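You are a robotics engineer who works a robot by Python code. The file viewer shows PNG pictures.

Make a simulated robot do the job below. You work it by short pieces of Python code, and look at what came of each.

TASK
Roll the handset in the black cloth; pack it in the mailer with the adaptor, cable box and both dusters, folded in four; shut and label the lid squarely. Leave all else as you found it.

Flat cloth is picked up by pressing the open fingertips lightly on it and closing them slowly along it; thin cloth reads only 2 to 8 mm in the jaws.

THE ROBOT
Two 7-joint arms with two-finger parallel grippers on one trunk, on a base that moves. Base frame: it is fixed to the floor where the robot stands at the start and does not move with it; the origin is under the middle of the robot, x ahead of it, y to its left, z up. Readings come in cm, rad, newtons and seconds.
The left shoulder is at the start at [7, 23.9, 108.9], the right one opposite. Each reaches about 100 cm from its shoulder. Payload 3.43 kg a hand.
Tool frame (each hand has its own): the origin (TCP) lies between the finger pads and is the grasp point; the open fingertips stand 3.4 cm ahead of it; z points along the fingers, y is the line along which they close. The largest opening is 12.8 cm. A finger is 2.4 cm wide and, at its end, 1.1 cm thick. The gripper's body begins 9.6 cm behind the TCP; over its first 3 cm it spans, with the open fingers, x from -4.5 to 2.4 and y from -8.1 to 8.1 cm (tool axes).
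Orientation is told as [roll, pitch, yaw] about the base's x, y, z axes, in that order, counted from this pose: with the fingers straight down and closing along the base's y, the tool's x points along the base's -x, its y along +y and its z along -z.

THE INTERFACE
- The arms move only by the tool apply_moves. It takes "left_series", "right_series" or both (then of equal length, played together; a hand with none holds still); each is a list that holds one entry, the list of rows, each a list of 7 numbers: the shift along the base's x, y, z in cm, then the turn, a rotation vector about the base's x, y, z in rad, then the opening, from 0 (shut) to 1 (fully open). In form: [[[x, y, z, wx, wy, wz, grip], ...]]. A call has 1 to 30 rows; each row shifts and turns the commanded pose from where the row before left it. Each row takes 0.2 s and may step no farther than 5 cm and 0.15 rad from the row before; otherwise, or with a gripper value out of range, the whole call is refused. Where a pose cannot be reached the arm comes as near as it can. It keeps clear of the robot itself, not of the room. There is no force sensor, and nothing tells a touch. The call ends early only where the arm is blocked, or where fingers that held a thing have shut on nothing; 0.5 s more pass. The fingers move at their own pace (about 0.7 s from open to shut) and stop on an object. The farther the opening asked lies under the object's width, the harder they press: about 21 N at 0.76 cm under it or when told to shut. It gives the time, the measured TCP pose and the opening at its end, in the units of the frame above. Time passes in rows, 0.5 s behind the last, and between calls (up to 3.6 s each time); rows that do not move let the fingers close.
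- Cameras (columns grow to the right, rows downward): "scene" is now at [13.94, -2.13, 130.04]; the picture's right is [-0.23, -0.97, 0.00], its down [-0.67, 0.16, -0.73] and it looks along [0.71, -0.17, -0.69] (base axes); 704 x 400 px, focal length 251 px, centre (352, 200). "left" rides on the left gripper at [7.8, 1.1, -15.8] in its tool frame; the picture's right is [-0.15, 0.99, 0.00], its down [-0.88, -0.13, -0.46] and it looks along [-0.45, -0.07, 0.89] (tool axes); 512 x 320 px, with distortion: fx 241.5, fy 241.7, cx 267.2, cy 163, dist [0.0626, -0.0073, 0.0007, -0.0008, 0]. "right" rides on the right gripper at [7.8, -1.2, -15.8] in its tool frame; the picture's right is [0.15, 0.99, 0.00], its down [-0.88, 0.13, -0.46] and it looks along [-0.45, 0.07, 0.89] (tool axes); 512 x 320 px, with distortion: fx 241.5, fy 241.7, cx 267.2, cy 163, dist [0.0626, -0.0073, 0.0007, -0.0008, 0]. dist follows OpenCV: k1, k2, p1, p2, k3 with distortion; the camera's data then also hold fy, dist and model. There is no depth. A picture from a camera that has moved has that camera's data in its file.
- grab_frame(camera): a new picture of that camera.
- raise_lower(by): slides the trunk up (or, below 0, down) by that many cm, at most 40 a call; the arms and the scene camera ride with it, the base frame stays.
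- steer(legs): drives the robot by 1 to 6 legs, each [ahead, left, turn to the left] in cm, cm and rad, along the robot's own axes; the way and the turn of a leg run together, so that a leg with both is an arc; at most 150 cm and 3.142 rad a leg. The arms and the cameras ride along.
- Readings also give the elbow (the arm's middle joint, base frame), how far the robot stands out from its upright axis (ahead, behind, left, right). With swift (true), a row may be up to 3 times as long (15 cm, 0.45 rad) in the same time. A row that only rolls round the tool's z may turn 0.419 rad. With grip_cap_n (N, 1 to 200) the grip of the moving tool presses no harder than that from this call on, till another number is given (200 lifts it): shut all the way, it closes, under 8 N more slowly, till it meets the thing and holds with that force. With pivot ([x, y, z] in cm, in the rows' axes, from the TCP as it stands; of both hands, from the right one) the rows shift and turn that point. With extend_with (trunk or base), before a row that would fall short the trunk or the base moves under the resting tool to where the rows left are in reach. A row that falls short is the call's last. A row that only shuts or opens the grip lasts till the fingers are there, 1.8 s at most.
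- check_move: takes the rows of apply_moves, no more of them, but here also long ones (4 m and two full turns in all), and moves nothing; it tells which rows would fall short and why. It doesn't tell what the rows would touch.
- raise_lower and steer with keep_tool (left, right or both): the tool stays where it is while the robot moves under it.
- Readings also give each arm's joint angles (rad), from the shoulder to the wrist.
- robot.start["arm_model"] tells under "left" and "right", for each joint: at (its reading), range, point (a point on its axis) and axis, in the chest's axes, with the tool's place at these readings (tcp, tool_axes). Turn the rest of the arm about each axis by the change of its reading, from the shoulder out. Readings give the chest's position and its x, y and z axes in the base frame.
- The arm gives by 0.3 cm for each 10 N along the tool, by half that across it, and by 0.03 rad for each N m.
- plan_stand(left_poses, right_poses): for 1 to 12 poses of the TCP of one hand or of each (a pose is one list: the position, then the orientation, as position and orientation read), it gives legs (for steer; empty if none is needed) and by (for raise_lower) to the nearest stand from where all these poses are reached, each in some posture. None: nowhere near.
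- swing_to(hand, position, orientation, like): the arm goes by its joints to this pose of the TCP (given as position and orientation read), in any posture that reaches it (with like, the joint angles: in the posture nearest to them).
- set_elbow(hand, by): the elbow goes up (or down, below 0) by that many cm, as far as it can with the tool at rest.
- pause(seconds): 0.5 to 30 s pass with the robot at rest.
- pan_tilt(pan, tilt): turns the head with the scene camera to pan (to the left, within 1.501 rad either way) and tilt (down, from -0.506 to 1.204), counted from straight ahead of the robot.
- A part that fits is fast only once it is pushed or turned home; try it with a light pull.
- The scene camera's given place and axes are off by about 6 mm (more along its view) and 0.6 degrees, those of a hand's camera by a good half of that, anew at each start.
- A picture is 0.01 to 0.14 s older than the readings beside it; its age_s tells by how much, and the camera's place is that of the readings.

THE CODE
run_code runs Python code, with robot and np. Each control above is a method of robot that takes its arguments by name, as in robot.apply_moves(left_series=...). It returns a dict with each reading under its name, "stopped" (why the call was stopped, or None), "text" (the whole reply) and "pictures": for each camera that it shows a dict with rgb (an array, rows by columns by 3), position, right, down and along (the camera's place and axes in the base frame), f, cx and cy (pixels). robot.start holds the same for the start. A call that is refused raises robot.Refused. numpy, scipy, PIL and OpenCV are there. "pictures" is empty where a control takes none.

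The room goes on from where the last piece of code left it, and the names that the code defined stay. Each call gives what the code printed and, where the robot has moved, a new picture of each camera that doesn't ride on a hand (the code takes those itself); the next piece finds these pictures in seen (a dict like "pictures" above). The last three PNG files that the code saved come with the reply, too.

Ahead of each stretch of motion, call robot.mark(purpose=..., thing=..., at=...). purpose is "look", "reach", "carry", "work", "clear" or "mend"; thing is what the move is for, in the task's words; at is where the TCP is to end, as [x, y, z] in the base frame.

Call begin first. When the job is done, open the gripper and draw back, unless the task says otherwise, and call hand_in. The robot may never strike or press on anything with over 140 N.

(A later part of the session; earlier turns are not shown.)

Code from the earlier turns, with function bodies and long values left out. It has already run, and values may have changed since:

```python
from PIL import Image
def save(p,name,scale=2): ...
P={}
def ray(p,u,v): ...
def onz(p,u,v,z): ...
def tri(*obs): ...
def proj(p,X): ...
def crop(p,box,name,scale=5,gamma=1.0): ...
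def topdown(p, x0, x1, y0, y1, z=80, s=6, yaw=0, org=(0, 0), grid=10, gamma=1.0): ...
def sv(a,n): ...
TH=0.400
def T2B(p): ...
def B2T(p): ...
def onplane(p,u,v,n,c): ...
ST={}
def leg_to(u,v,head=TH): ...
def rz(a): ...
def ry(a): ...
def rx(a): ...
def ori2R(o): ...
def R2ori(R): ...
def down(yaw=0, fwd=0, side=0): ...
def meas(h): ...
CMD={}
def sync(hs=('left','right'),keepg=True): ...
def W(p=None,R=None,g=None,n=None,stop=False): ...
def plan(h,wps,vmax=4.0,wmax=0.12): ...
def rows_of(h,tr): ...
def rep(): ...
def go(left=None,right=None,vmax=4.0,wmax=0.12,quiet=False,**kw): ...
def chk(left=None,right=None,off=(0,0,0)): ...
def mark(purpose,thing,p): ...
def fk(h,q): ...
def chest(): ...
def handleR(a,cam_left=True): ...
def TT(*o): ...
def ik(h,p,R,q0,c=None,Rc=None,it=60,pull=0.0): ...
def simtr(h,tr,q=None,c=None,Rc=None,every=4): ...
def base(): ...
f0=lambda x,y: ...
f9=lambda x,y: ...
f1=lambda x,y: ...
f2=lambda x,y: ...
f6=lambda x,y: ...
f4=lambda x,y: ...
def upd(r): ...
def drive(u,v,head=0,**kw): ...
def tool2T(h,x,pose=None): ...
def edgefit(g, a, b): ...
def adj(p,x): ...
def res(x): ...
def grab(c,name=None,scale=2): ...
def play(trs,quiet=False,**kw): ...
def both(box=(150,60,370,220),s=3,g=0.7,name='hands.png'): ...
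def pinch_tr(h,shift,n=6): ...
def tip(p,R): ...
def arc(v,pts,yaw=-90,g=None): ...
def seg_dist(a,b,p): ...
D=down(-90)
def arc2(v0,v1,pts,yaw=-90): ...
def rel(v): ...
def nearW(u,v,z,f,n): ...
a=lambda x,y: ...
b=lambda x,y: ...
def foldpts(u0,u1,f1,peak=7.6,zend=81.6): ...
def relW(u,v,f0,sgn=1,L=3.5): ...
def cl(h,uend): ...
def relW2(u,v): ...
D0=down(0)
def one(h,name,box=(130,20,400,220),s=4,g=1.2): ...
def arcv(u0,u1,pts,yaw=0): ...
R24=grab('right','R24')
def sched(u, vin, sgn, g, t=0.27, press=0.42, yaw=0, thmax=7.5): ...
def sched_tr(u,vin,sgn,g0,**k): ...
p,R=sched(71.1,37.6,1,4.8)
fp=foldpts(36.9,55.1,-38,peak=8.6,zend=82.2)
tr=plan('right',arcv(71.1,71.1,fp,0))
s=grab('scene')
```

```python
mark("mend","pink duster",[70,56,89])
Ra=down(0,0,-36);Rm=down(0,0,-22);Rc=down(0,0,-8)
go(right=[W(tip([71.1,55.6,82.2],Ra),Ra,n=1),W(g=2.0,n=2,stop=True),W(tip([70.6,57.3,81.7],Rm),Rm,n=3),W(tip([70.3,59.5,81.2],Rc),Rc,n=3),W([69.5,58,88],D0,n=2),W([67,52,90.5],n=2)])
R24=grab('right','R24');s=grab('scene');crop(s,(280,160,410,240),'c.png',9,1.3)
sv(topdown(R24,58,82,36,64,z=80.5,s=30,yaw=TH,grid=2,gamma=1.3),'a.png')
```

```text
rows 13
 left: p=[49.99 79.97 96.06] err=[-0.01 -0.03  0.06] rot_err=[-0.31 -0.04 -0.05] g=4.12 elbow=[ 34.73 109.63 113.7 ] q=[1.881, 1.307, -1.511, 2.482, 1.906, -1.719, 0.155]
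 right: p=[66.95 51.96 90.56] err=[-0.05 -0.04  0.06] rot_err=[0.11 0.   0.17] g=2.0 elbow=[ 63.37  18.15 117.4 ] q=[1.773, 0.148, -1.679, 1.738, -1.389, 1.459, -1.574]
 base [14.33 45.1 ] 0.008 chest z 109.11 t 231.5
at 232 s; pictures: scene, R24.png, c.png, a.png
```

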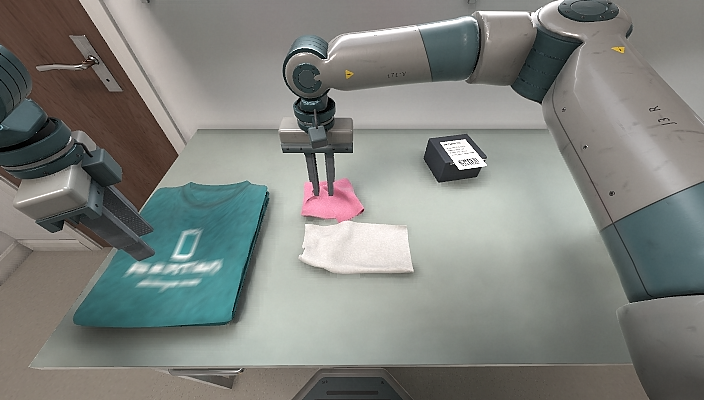

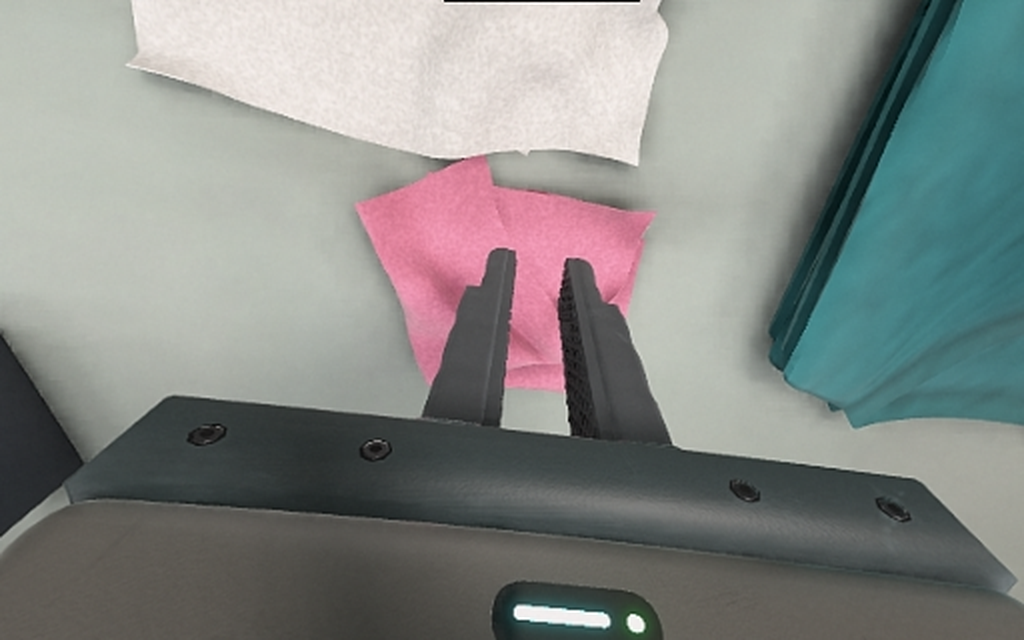

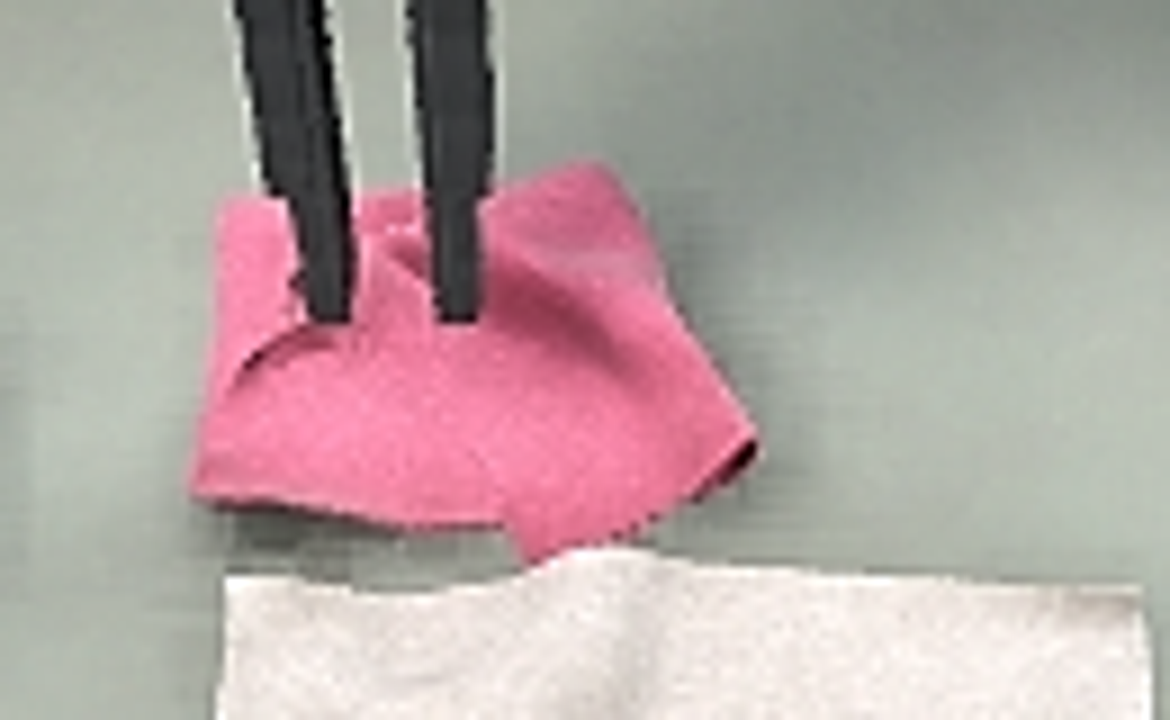

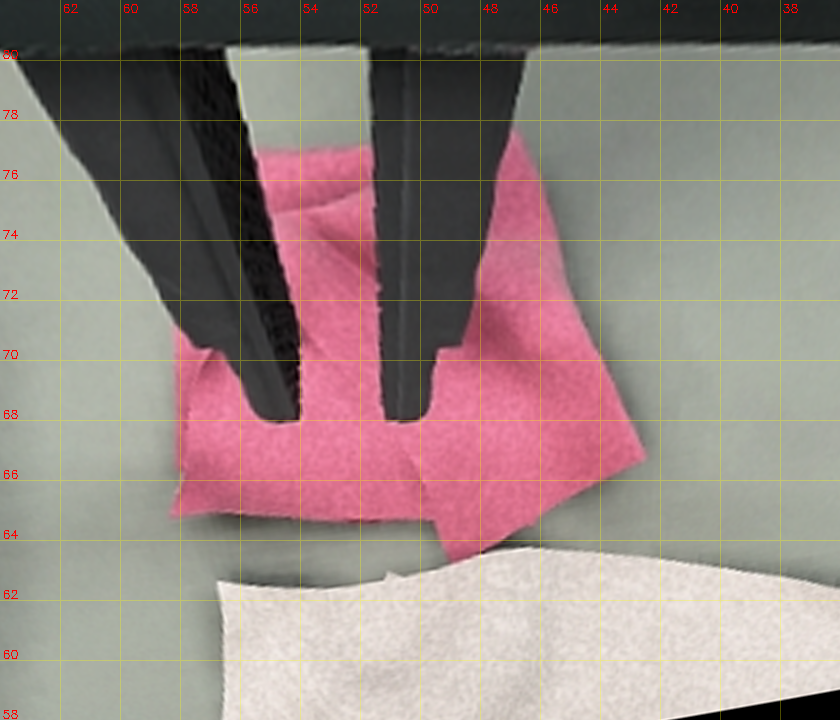

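```python
mark("mend","pink duster",[67.5,55,83.9])
go(right=[W([66,47.3,86],D0,0,n=3),W([66,47.3,83.88],n=3,stop=True),W([66.5,50.5,83.88],n=4)])
one('right','b.png',g=1.3);s=grab('scene');crop(s,(280,160,410,240),'c.png',9,1.3)
```

```text
rows 10
 left: p=[49.98 79.92 96.09] err=[-0.02 -0.08  0.09] rot_err=[-0.21  0.01 -0.05] g=4.12 elbow=[ 34.83 109.59 113.7 ] q=[1.883, 1.306, -1.51, 2.482, 1.909, -1.721, 0.157]
 right: p=[66.39 50.41 83.93] err=[-0.11 -0.09  0.05] rot_err=[-0.11  0.23  0.06] g=0.0 elbow=[ 63.76  17.01 113.6 ] q=[1.691, 0.173, -1.754, 1.789, -1.489, 1.389, -1.545]
 base [14.33 45.1 ] 0.008 chest z 108.99 t 234.0
at 234 s; pictures: scene, b.png, c.png
```

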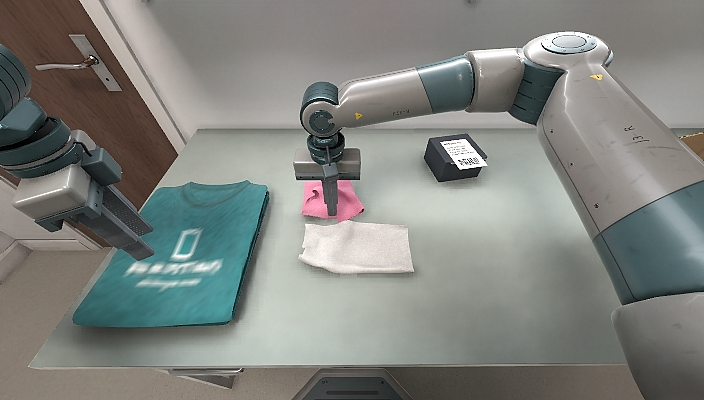

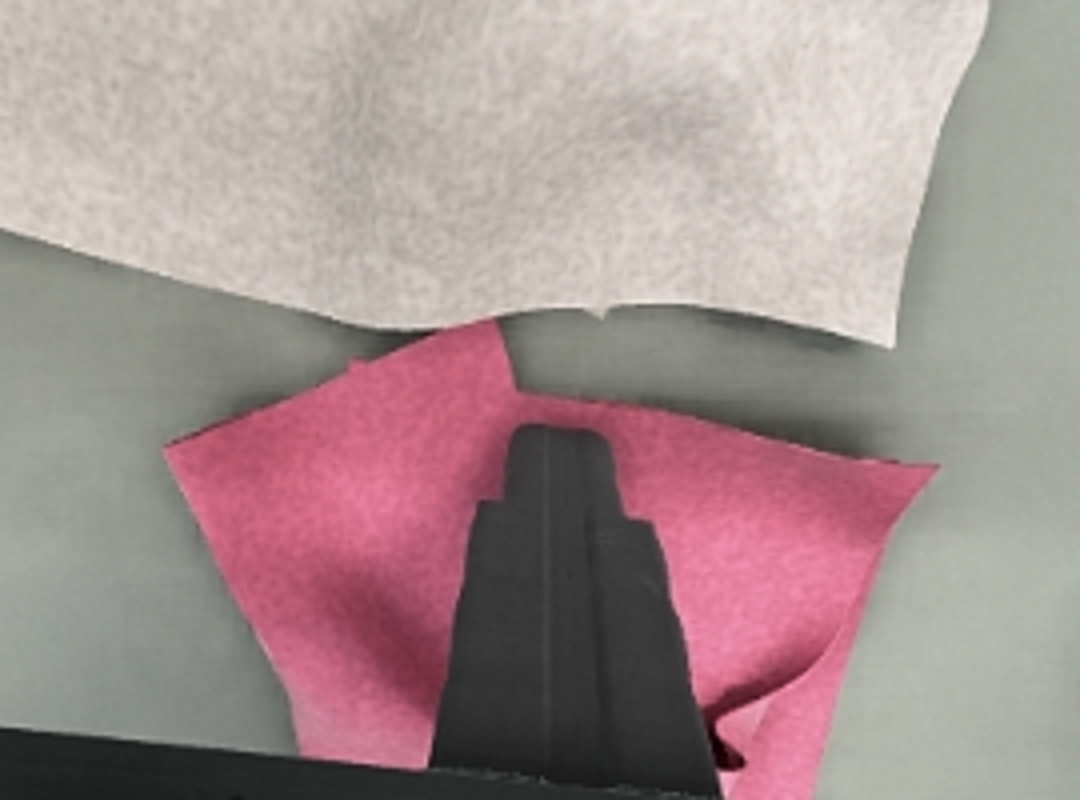

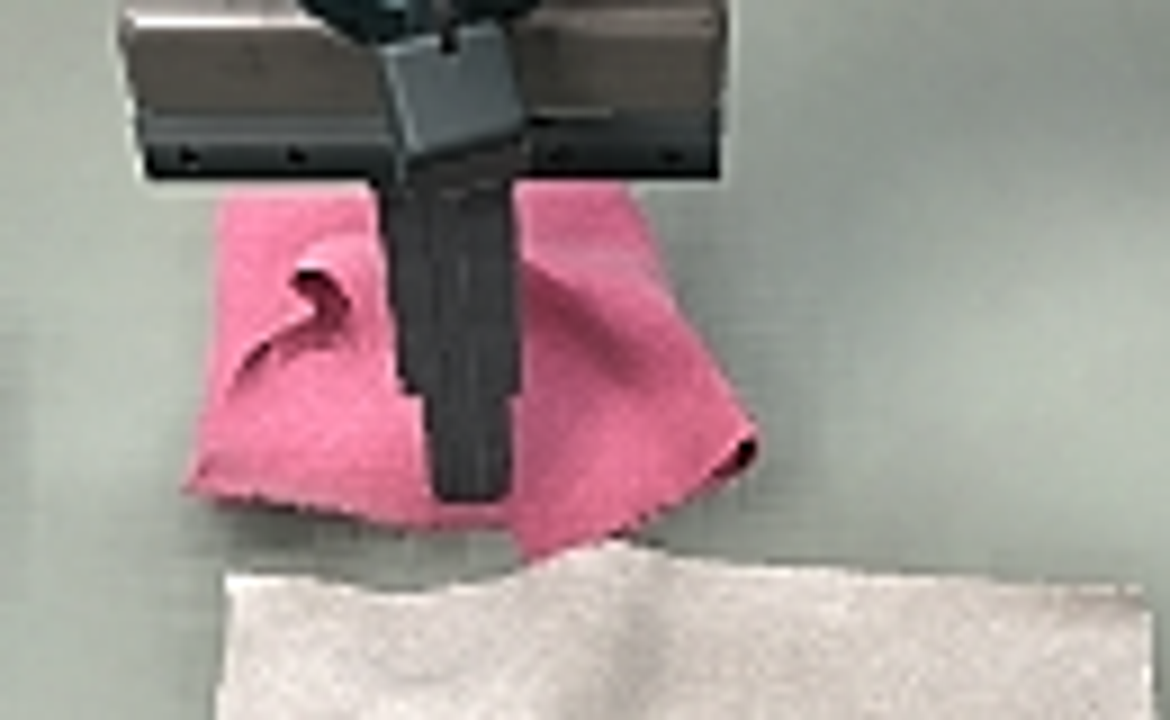

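```python
mark("mend","pink duster",[69.5,56.3,83.8])
go(right=[W([67.5,52.5,86.5],D0,2,n=2),W([69.5,56.3,86],D0,4.2,n=2),W([69.5,56.3,83.8],n=3)])
one('right','a.png',g=1.3)
play({'right':pinch_tr('right',[0,-1,0],6)})
one('right','b.png',g=1.3)
```

```text
rows 7
 left: p=[49.98 79.92 96.09] err=[-0.02 -0.08  0.09] rot_err=[-0.31 -0.04 -0.05] g=4.12 elbow=[ 34.83 109.59 113.7 ] q=[1.885, 1.306, -1.51, 2.482, 1.909, -1.721, 0.159]
 right: p=[69.4  56.2  83.83] err=[-0.1  -0.1   0.03] rot_err=[0.23 0.   0.06] g=4.2 elbow=[ 64.06  22.86 112.7 ] q=[1.67, 0.038, -1.735, 1.573, -1.475, 1.405, -1.623]
 base [14.33 45.1 ] 0.008 chest z 108.99 t 235.8
rows 8
 left: p=[49.96 79.92 96.08] err=[-0.04 -0.08  0.08] rot_err=[-0.26 -0.02  0.07] g=4.12 elbow=[ 34.83 109.59 113.7 ] q=[1.883, 1.306, -1.51, 2.482, 1.908, -1.721, 0.159]
 right: p=[69.37 54.4  83.99] err=[-0.13  0.    0.19] rot_err=[0.11 0.11 0.06] g=0.78 elbow=[ 64.08  21.11 113.2 ] q=[1.681, 0.079, -1.745, 1.613, -1.468, 1.398, -1.627]
 base [14.33 45.1 ] 0.008 chest z 109.0 t 237.5
at 238 s; pictures: scene, a.png, b.png
```

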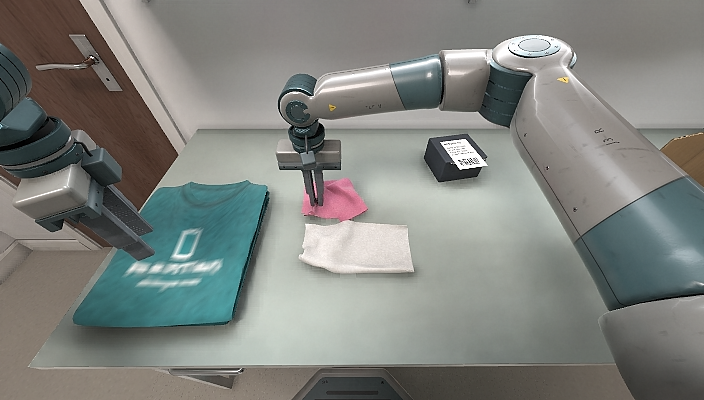

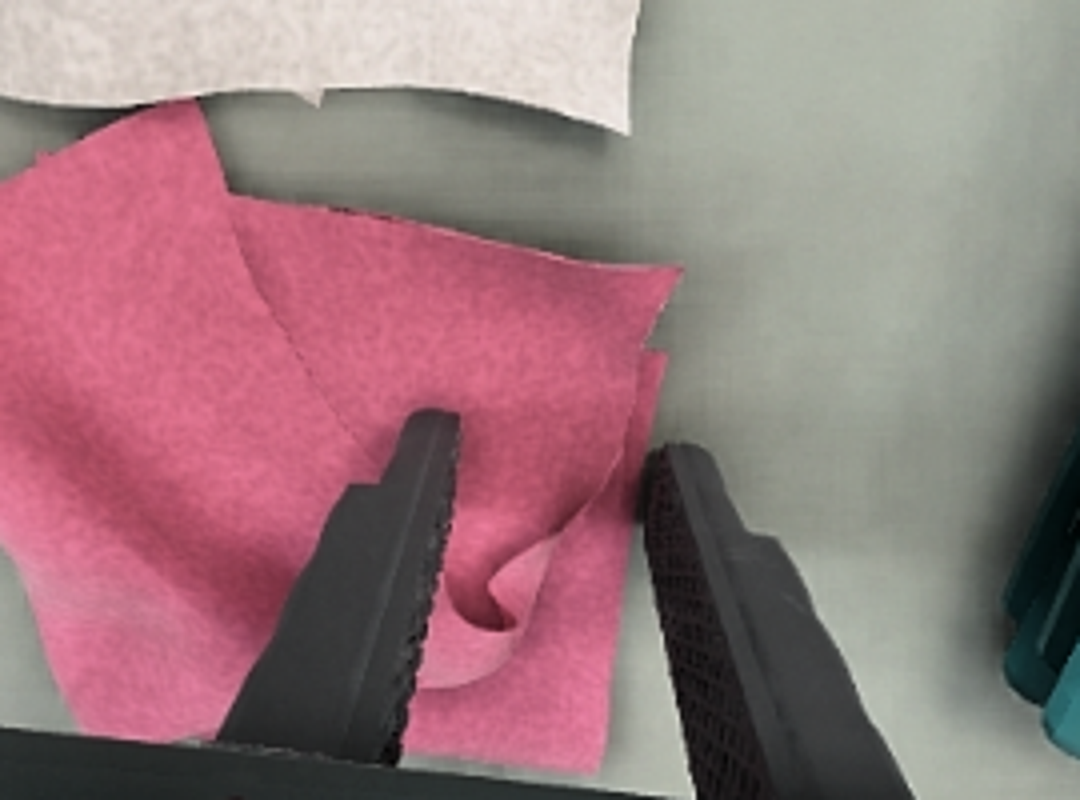

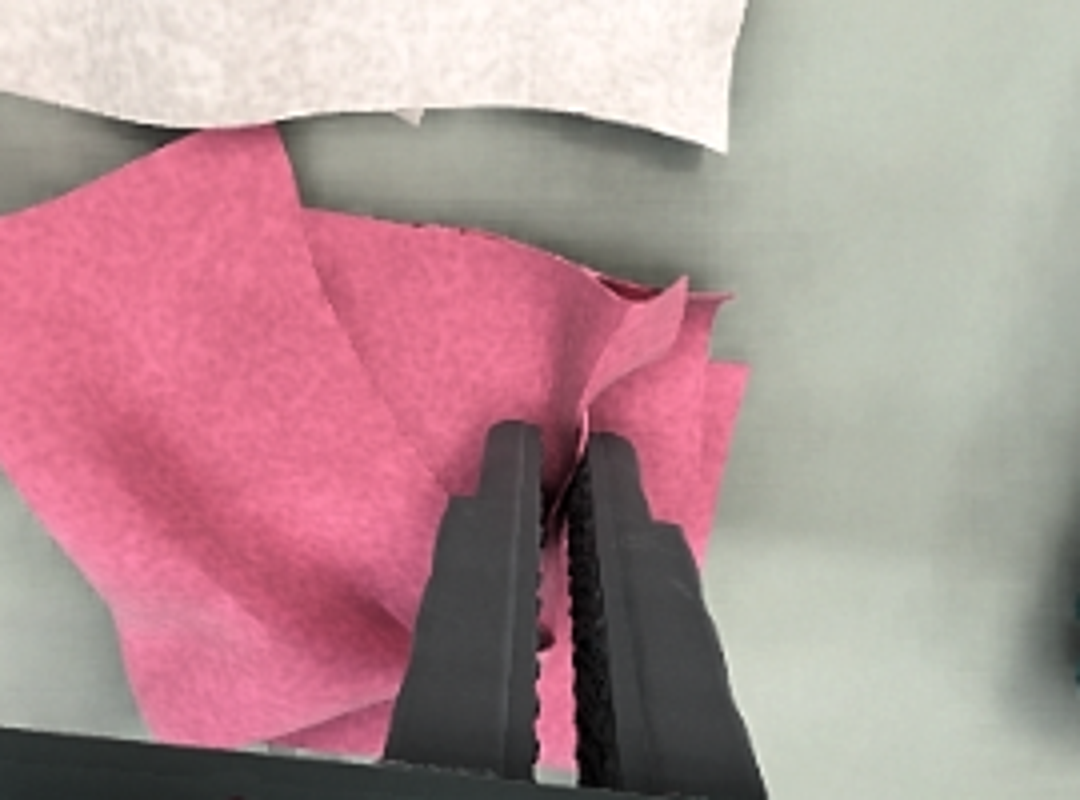

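```python
rep() if callable(rep) else None
print(CMD)
ps=grab('scene','scene')
pr=grab('right','right')
pl=grab('left','left')
```

```text
left: p=[49.96 79.92 96.08] err=[-0.04 -0.08  0.08] rot_err=[-0.26 -0.02  0.07] g=4.12 elbow=[ 34.83 109.59 113.7 ] q=[1.883, 1.306, -1.51, 2.482, 1.908, -1.721, 0.159]
 right: p=[69.37 54.4  83.99] err=[-0.13  0.    0.19] rot_err=[0.11 0.11 0.06] g=0.78 elbow=[ 64.08  21.11 113.2 ] q=[1.681, 0.079, -1.745, 1.613, -1.468, 1.398, -1.627]
 base [14.33 45.1 ] 0.008 chest z 109.0 t 237.5
{'left': [array([50., 80., 96.]), array([[-0.5 ,  0.87,  0.  ],
       [ 0.87,  0.5 ,  0.  ],
       [ 0.  ,  0.  , -1.  ]]), np.float64(4.1)], 'right': [array([69.5, 54.4, 83.8]), array([[-1.,  0.,  0.],
       [ 0.,  1.,  0.],
       [ 0.,  0., -1.]]), 0]}
at 239 s; pictures: scene.png, right.png, left.png
```

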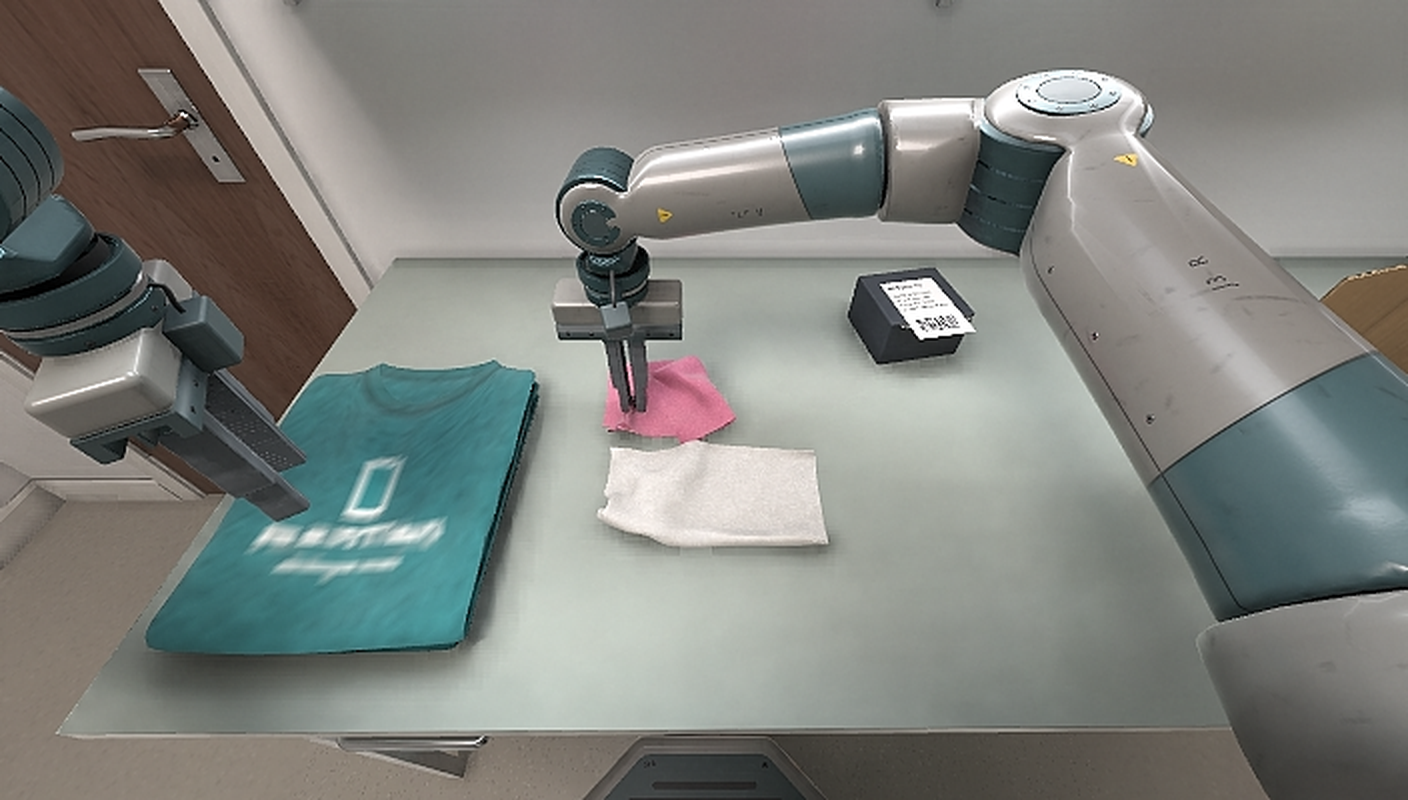

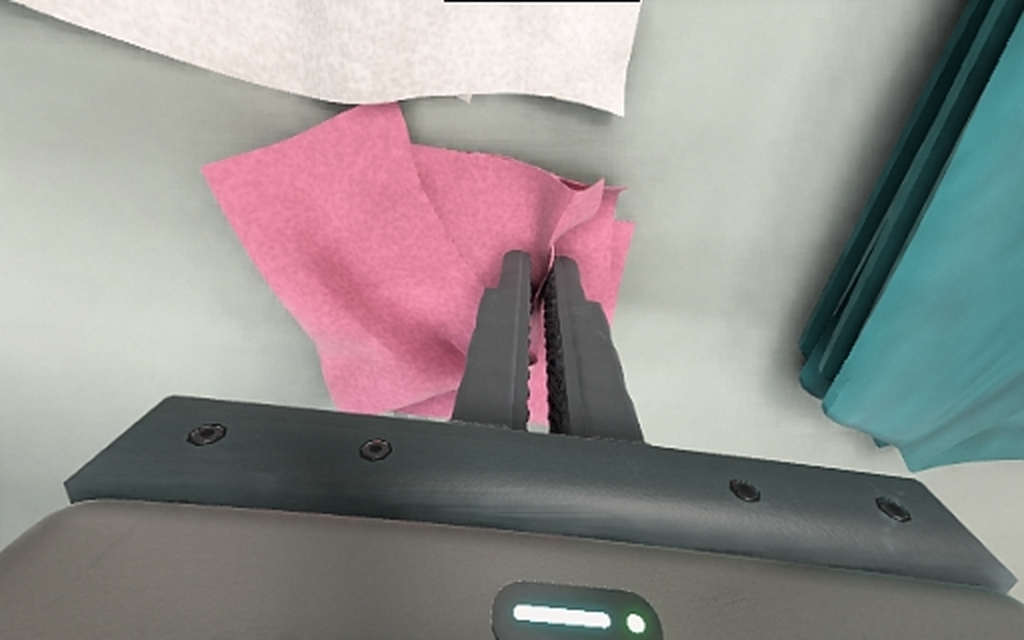

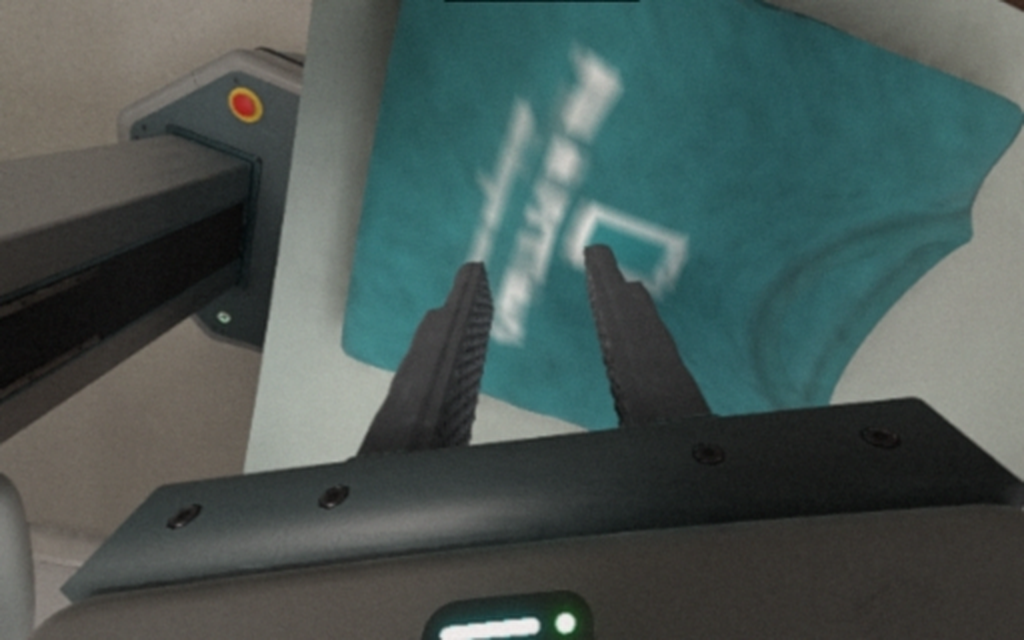

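```python
im=topdown(ps,45,85,25,65,80.3,16,yaw=TH,grid=5); Image.fromarray(im).save('a.png')
im=topdown(pr,55,85,32,65,80.5,24,yaw=TH,grid=5); Image.fromarray(im).save('b.png')
print(ST['right_opening'] if 'right_opening' in ST else [k for k in ST if 'right' in k])
```

```text
0.78
at 239 s; pictures: a.png, b.png
```

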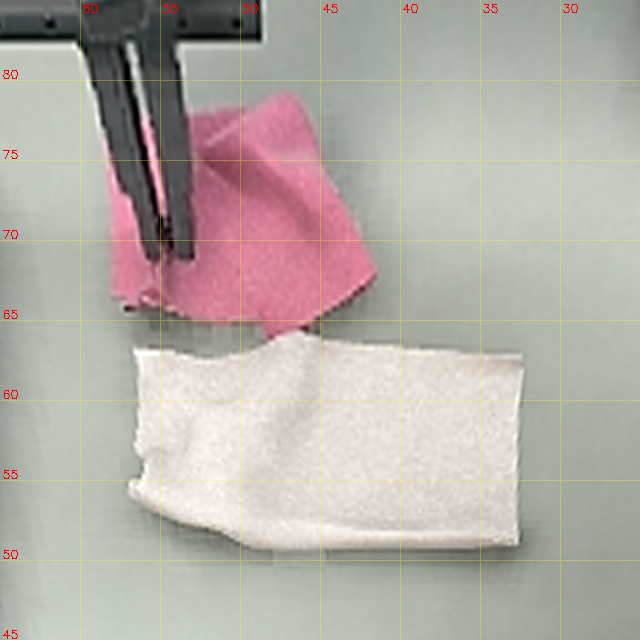

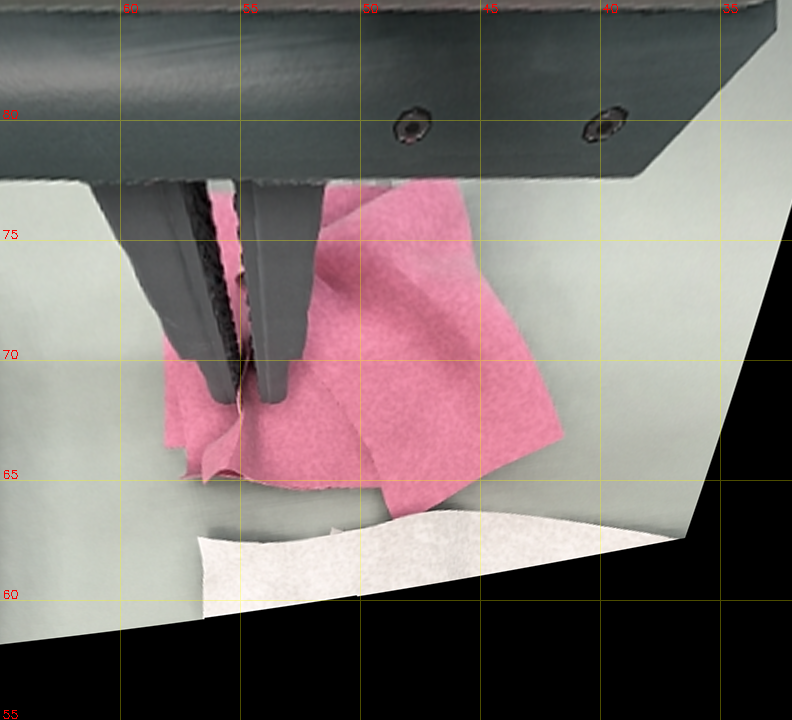

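```python
mark('mend','pink duster',[70.3,34,83.5])
ws=arcv(69.5,70.3,[(53.3,84,-8,3),(50,87.3,-5,2),(45.3,88.6,5,2),(40.8,87.3,20,2),(37.6,84.3,33,2),(36.0,81.3,42,3)])
go(right=ws)
ps=grab('scene');pr=grab('right','right')
im=topdown(ps,45,85,25,65,80.3,16,yaw=TH,grid=5); Image.fromarray(im).save('a.png')
```

```text
rows 14
 left: p=[49.97 79.85 96.11] err=[-0.03 -0.15  0.11] rot_err=[-0.21  0.01 -0.05] g=4.12 elbow=[ 34.73 109.63 113.6 ] q=[1.883, 1.307, -1.51, 2.48, 1.908, -1.721, 0.154]
 right: p=[70.17 33.73 83.91] err=[-0.13  0.    0.08] rot_err=[-0.    0.17 -0.11] g=0.18 elbow=[ 50.5   -9.73 103.1 ] q=[1.363, 0.881, -1.491, 1.937, -1.297, 0.923, -2.236]
 base [14.33 45.1 ] 0.008 chest z 108.96 t 242.7
at 243 s; pictures: scene, right.png, a.png
```

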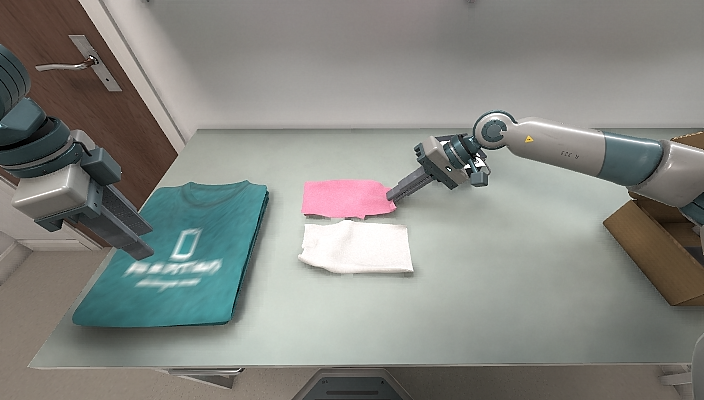

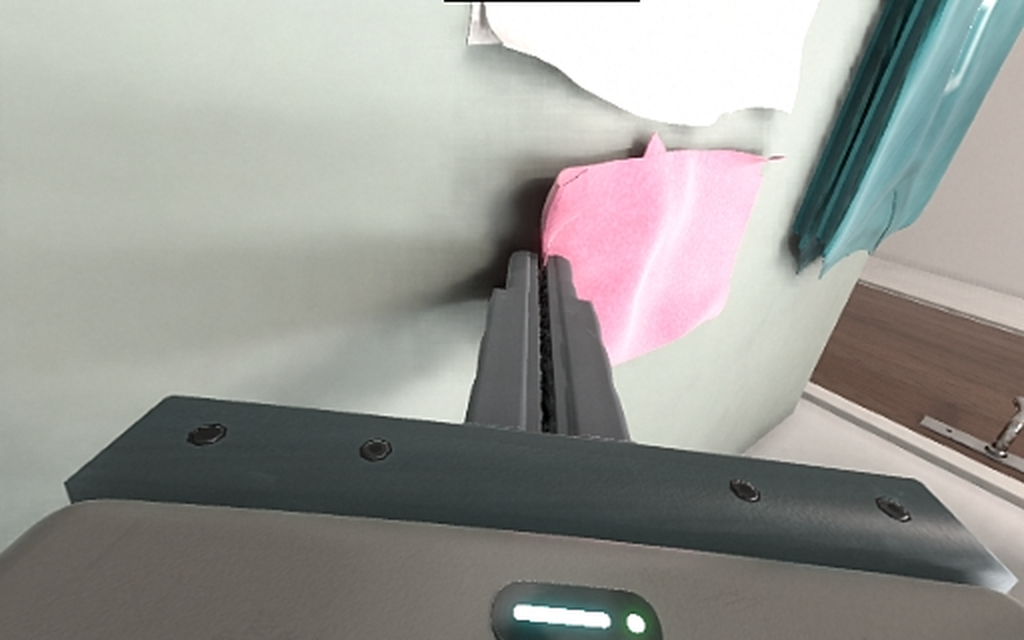

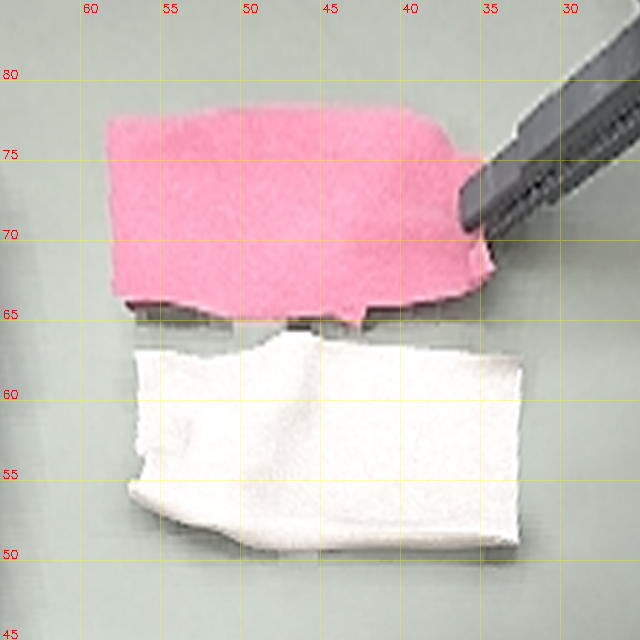

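```python
p,R,g=CMD['right']
wsR=[W(None,None,2.4,2),W(p-3.5*R[:,2]+np.array([0,-1.2,0]),None,2.6,3),W([73,40,91],down(-35,0,20),3.5),W([75.8,53.3,87.5],D,4.1)]
RB=down(90,0,-76)
wsL=[W([57,78,97],down(20,0,-25),6),W([66.5,69,92],RB,7.5)]
trR=plan('right',wsR);trL=plan('left',wsL)
print(len(trR),len(trL))
simtr('right',trR);print();simtr('left',trL)
# left wall / door position
for px in [(0,520),(60,500),(180,492),(0,560)]:
    print(px,B2T(onz(P['scene'],px[0]/2,px[1]/2,0)) if True else '')
```

```text
22 28
0 [70.3  33.72 83.83] [ 1.36  0.88 -1.49  1.92 -1.29  0.92 -2.25] 0.0 0.0 el [ 50.55  -9.46 102.99] wr [ 70.3   17.94 101.36]
4 [70.3  30.18 86.43] [ 1.38  0.95 -1.46  1.92 -1.21  0.99 -2.32] 0.0 0.0 el [ 48.53 -11.48 104.31] wr [ 70.3   14.4  103.96]
8 [71.62 34.8  89.76] [ 1.57  0.79 -1.54  1.92 -1.34  1.08 -1.77] 0.0 0.0 el [ 53.75  -6.73 109.01] wr [ 70.92  22.39 109.82]
12 [73.34 41.44 90.91] [ 1.71  0.52 -1.65  1.79 -1.37  1.23 -1.18] 0.0 0.0 el [ 59.75   3.04 114.13] wr [ 72.96  34.16 113.35]
16 [74.7  47.86 89.38] [ 1.76  0.28 -1.74  1.63 -1.4   1.3  -0.63] 0.0 0.0 el [ 62.67  12.77 116.41] wr [ 73.73  44.51 112.71]
20 [75.68 52.73 87.68] [ 1.76  0.08 -1.8   1.42 -1.35  1.38 -0.31] 0.0 0.0 el [ 63.54  21.19 116.44] wr [ 75.53  52.39 111.27]
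21 [75.8 53.3 87.5] [ 1.76  0.05 -1.8   1.39 -1.34  1.39 -0.28] 0.0 0.0 el [ 63.55  22.22 116.34] wr [ 75.81  53.3  111.09]

0 [50.26 79.93 96.04] [ 1.88  1.3  -1.52  2.45  1.91 -1.72  0.19] 0.0 0.0 el [ 35.02 109.67 113.45] wr [ 50.52  80.27 119.64]
4 [51.84 79.55 96.36] [ 1.87  1.31 -1.54  2.36  1.96 -1.67  0.42] 0.0 0.0 el [ 34.84 109.76 113.2 ] wr [ 53.33  82.22 119.76]
8 [54.03 78.99 96.75] [ 1.85  1.33 -1.56  2.26  2.02 -1.58  0.74] 0.0 0.0 el [ 34.02 110.07 112.71] wr [ 55.83  85.14 119.46]
12 [56.42 78.23 96.99] [ 1.84  1.36 -1.58  2.2   2.05 -1.45  1.11] 0.0 0.0 el [ 32.87 110.46 112.15] wr [ 56.91  87.6  118.64]
16 [59.09 76.6  96.46] [ 1.77  1.33 -1.62  2.05  2.23 -1.34  1.28] 0.0 0.0 el [ 34.18 110.12 111.4 ] wr [ 61.48  90.56 115.34]
20 [62.4  73.43 94.69] [ 1.64  1.29 -1.68  1.9   2.51 -1.18  1.39] 0.0 0.0 el [ 36.34 109.44 109.56] wr [ 65.64  92.63 108.03]
24 [65.29 70.3  92.79] [ 1.47  1.25 -1.67  1.85  2.76 -1.    1.46] 0.0 0.0 el [ 37.73 108.84 106.87] wr [ 66.68  92.49 100.72]
27 [66.5 69.  92. ] [ 1.21  1.23 -1.41  1.85  2.78 -0.94  1.57] 0.0 0.0 el [ 37.57 108.54 103.19] wr [66.49 91.9  97.72]
(0, 520) [ 96.3  242.86   0.  ]
(60, 500) [102.68 231.45   0.  ]
(180, 492) [105.35 198.69   0.  ]
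(0, 560) [ 84.59 232.09   0.  ]
at 243 s; pictures: none, as the robot has not moved
```

```python
mark('reach','pink duster',[75.8,53.3,87.5])
trR=plan('right',wsR); trL=plan('left',wsL,wmax=0.14)
play({'right':trR,'left':trL})
ps=grab('scene');pr=grab('right','right');pl=grab('left','left')
im=topdown(ps,45,85,25,65,80.3,16,yaw=TH,grid=5)
im2=topdown(pr,60,85,40,65,80.4,25.6,yaw=TH,grid=5); sv(np.hstack([im,im2[:640]]),'a.png')
```

```text
rows 25
 left: p=[66.52 68.92 92.05] err=[ 0.02 -0.08  0.05] rot_err=[-0.09  0.36 -0.17] g=7.62 elbow=[ 37.76 108.57 105.  ] q=[1.335, 1.239, -1.574, 1.861, 2.841, -0.916, 1.513]
 right: p=[75.74 53.23 87.54] err=[-0.06 -0.07  0.04] rot_err=[-0.11  0.11  0.16] g=3.98 elbow=[ 63.59  21.75 116.5 ] q=[1.761, 0.063, -1.791, 1.41, -1.349, 1.4, -0.265]
 base [14.33 45.1 ] 0.008 chest z 108.98 t 249.1
at 249 s; pictures: scene, right.png, left.png, a.png
```

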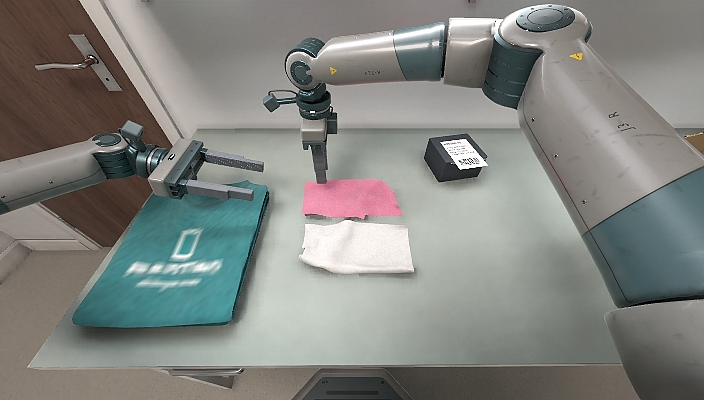

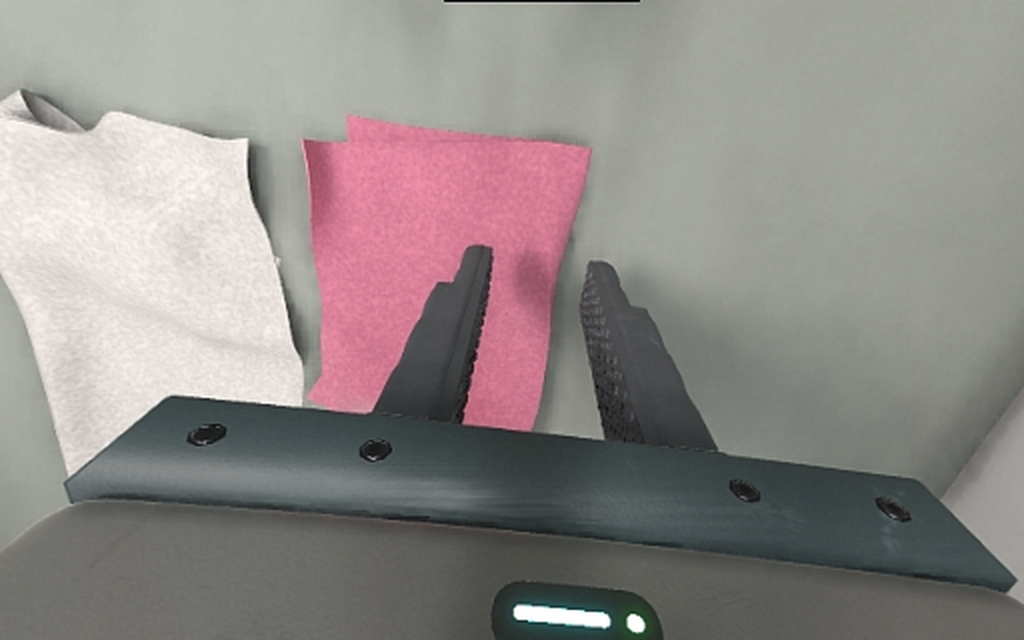

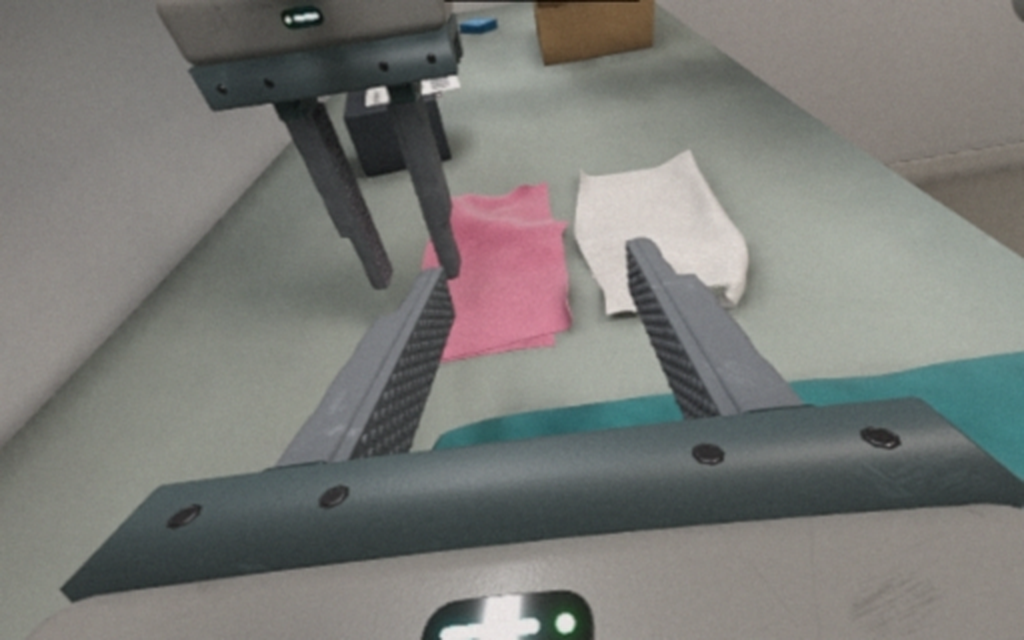

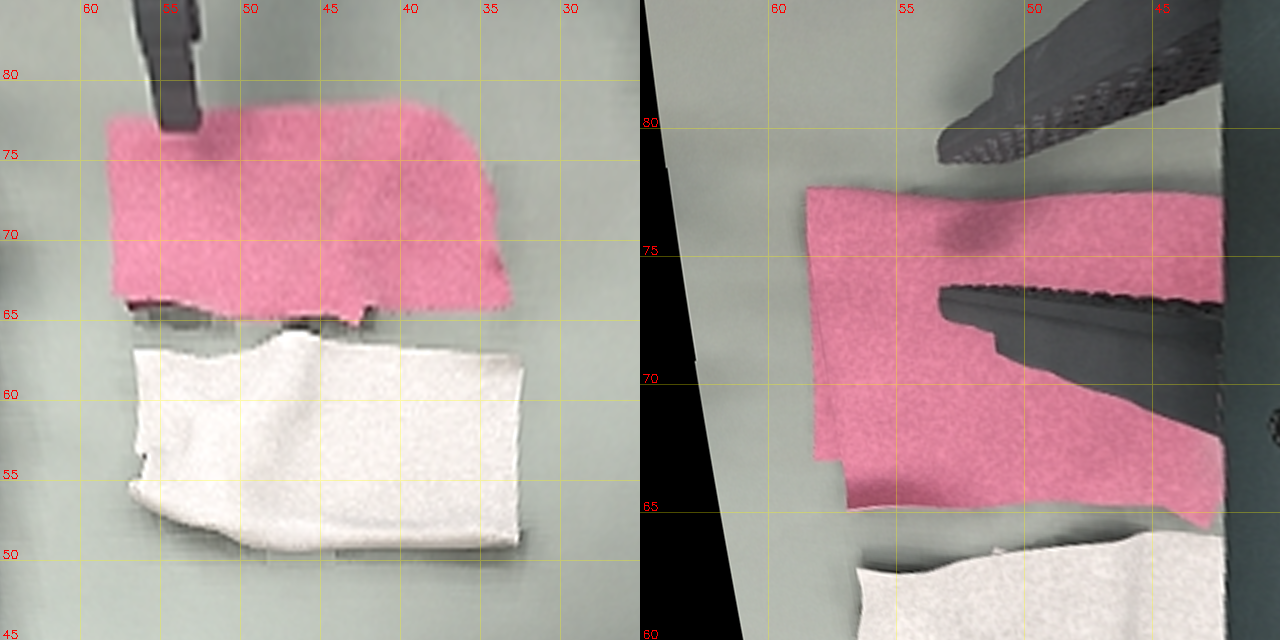

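```python
mark('reach','pink duster',[74.2,53.8,83.45])
go(right=[W([75.85,53.8,83.45],D,4.0,4)],quiet=True)
tr=pinch_tr('right',[-1,0,0]); tr+= [tr[-1]]
play({'right':tr})
ps=grab('scene');pr=grab('right','right');pl=grab('left','left')
```

```text
rows 9
 left: p=[66.51 68.93 92.05] err=[ 0.01 -0.07  0.05] rot_err=[-0.09  0.34 -0.23] g=7.62 elbow=[ 37.76 108.57 105.1 ] q=[1.333, 1.237, -1.574, 1.859, 2.841, -0.916, 1.511]
 right: p=[74.03 53.68 83.59] err=[-0.02 -0.12  0.14] rot_err=[-0.23 -0.52 -0.01] g=0.18 elbow=[ 63.89  21.95 114.8 ] q=[1.724, 0.058, -1.838, 1.475, -1.401, 1.332, -0.192]
 base [14.33 45.1 ] 0.008 chest z 109.08 t 252.2
at 252 s; pictures: scene, right.png, left.png
```

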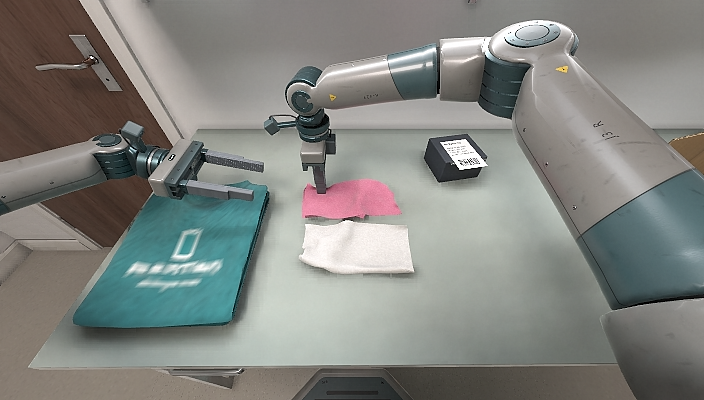

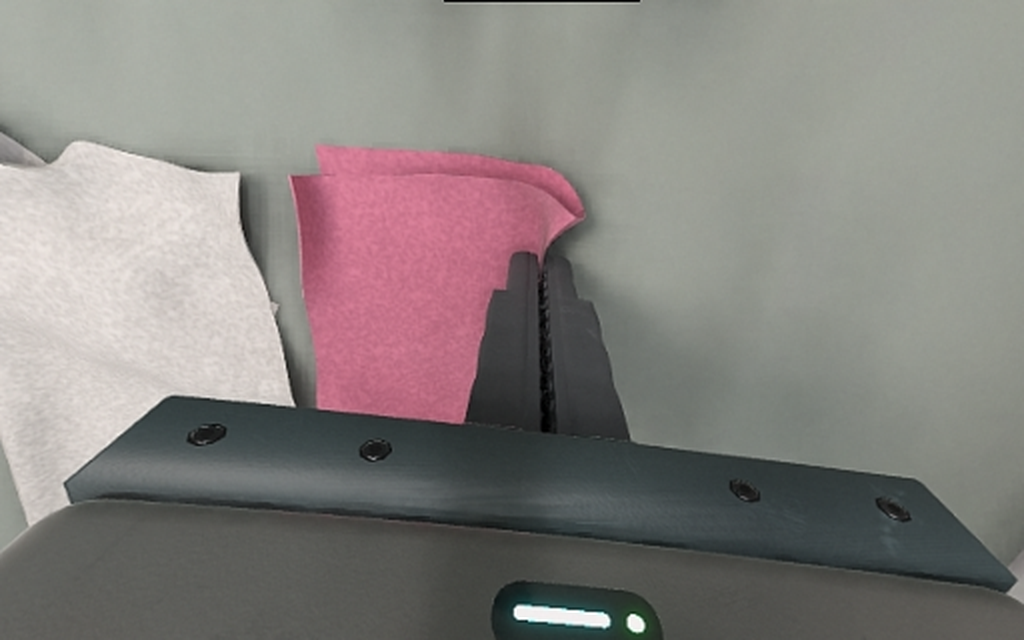

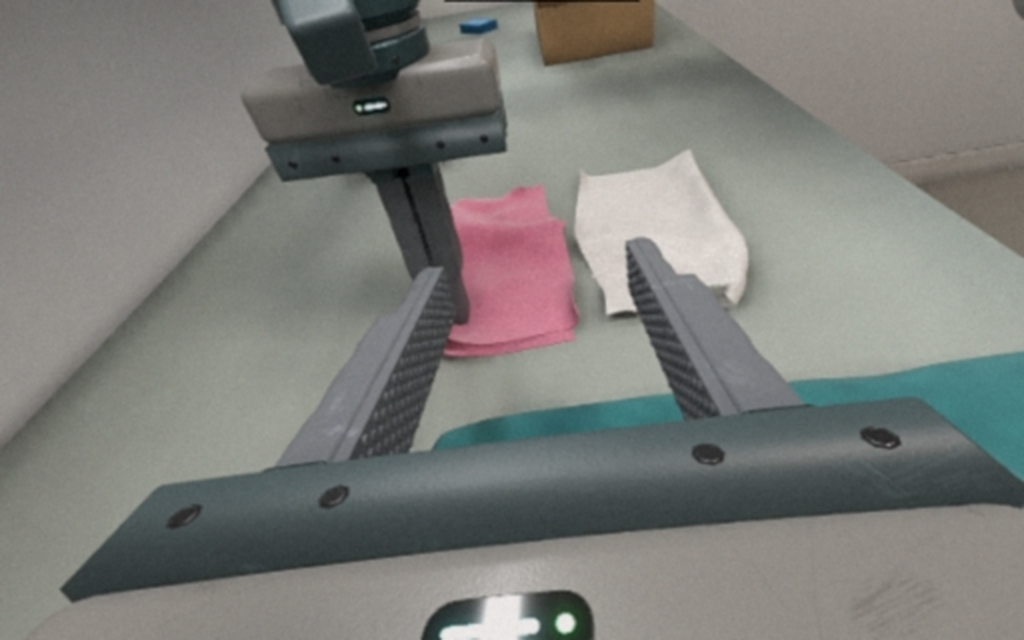

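```python
mark('carry','pink duster',[66.5,53.8,95.8])
ws=arc2(53.8,53.8,[(73.2,83,0,3),(70.8,87.3,3,2),(68.3,90.5,6,2),(67.2,92.5,8,2)])
go(right=ws)
ps=grab('scene');pr=grab('right','right');pl=grab('left','left')
crop(ps,(250,130,450,290),'a.png',5)
```

```text
rows 9
 left: p=[66.5  68.92 92.06] err=[-0.   -0.08  0.06] rot_err=[-0.09  0.36 -0.17] g=7.62 elbow=[ 37.85 108.53 105.  ] q=[1.335, 1.237, -1.574, 1.859, 2.841, -0.918, 1.513]
 right: p=[66.6  53.72 95.86] err=[-0.13 -0.08 -0.01] rot_err=[-0.17 -0.08  0.1 ] g=0.18 elbow=[ 61.18  20.17 124.9 ] q=[1.962, 0.099, -1.742, 1.78, -1.356, 1.382, 0.068]
 base [14.33 45.1 ] 0.008 chest z 108.99 t 254.6
at 255 s; pictures: scene, right.png, left.png, a.png
```

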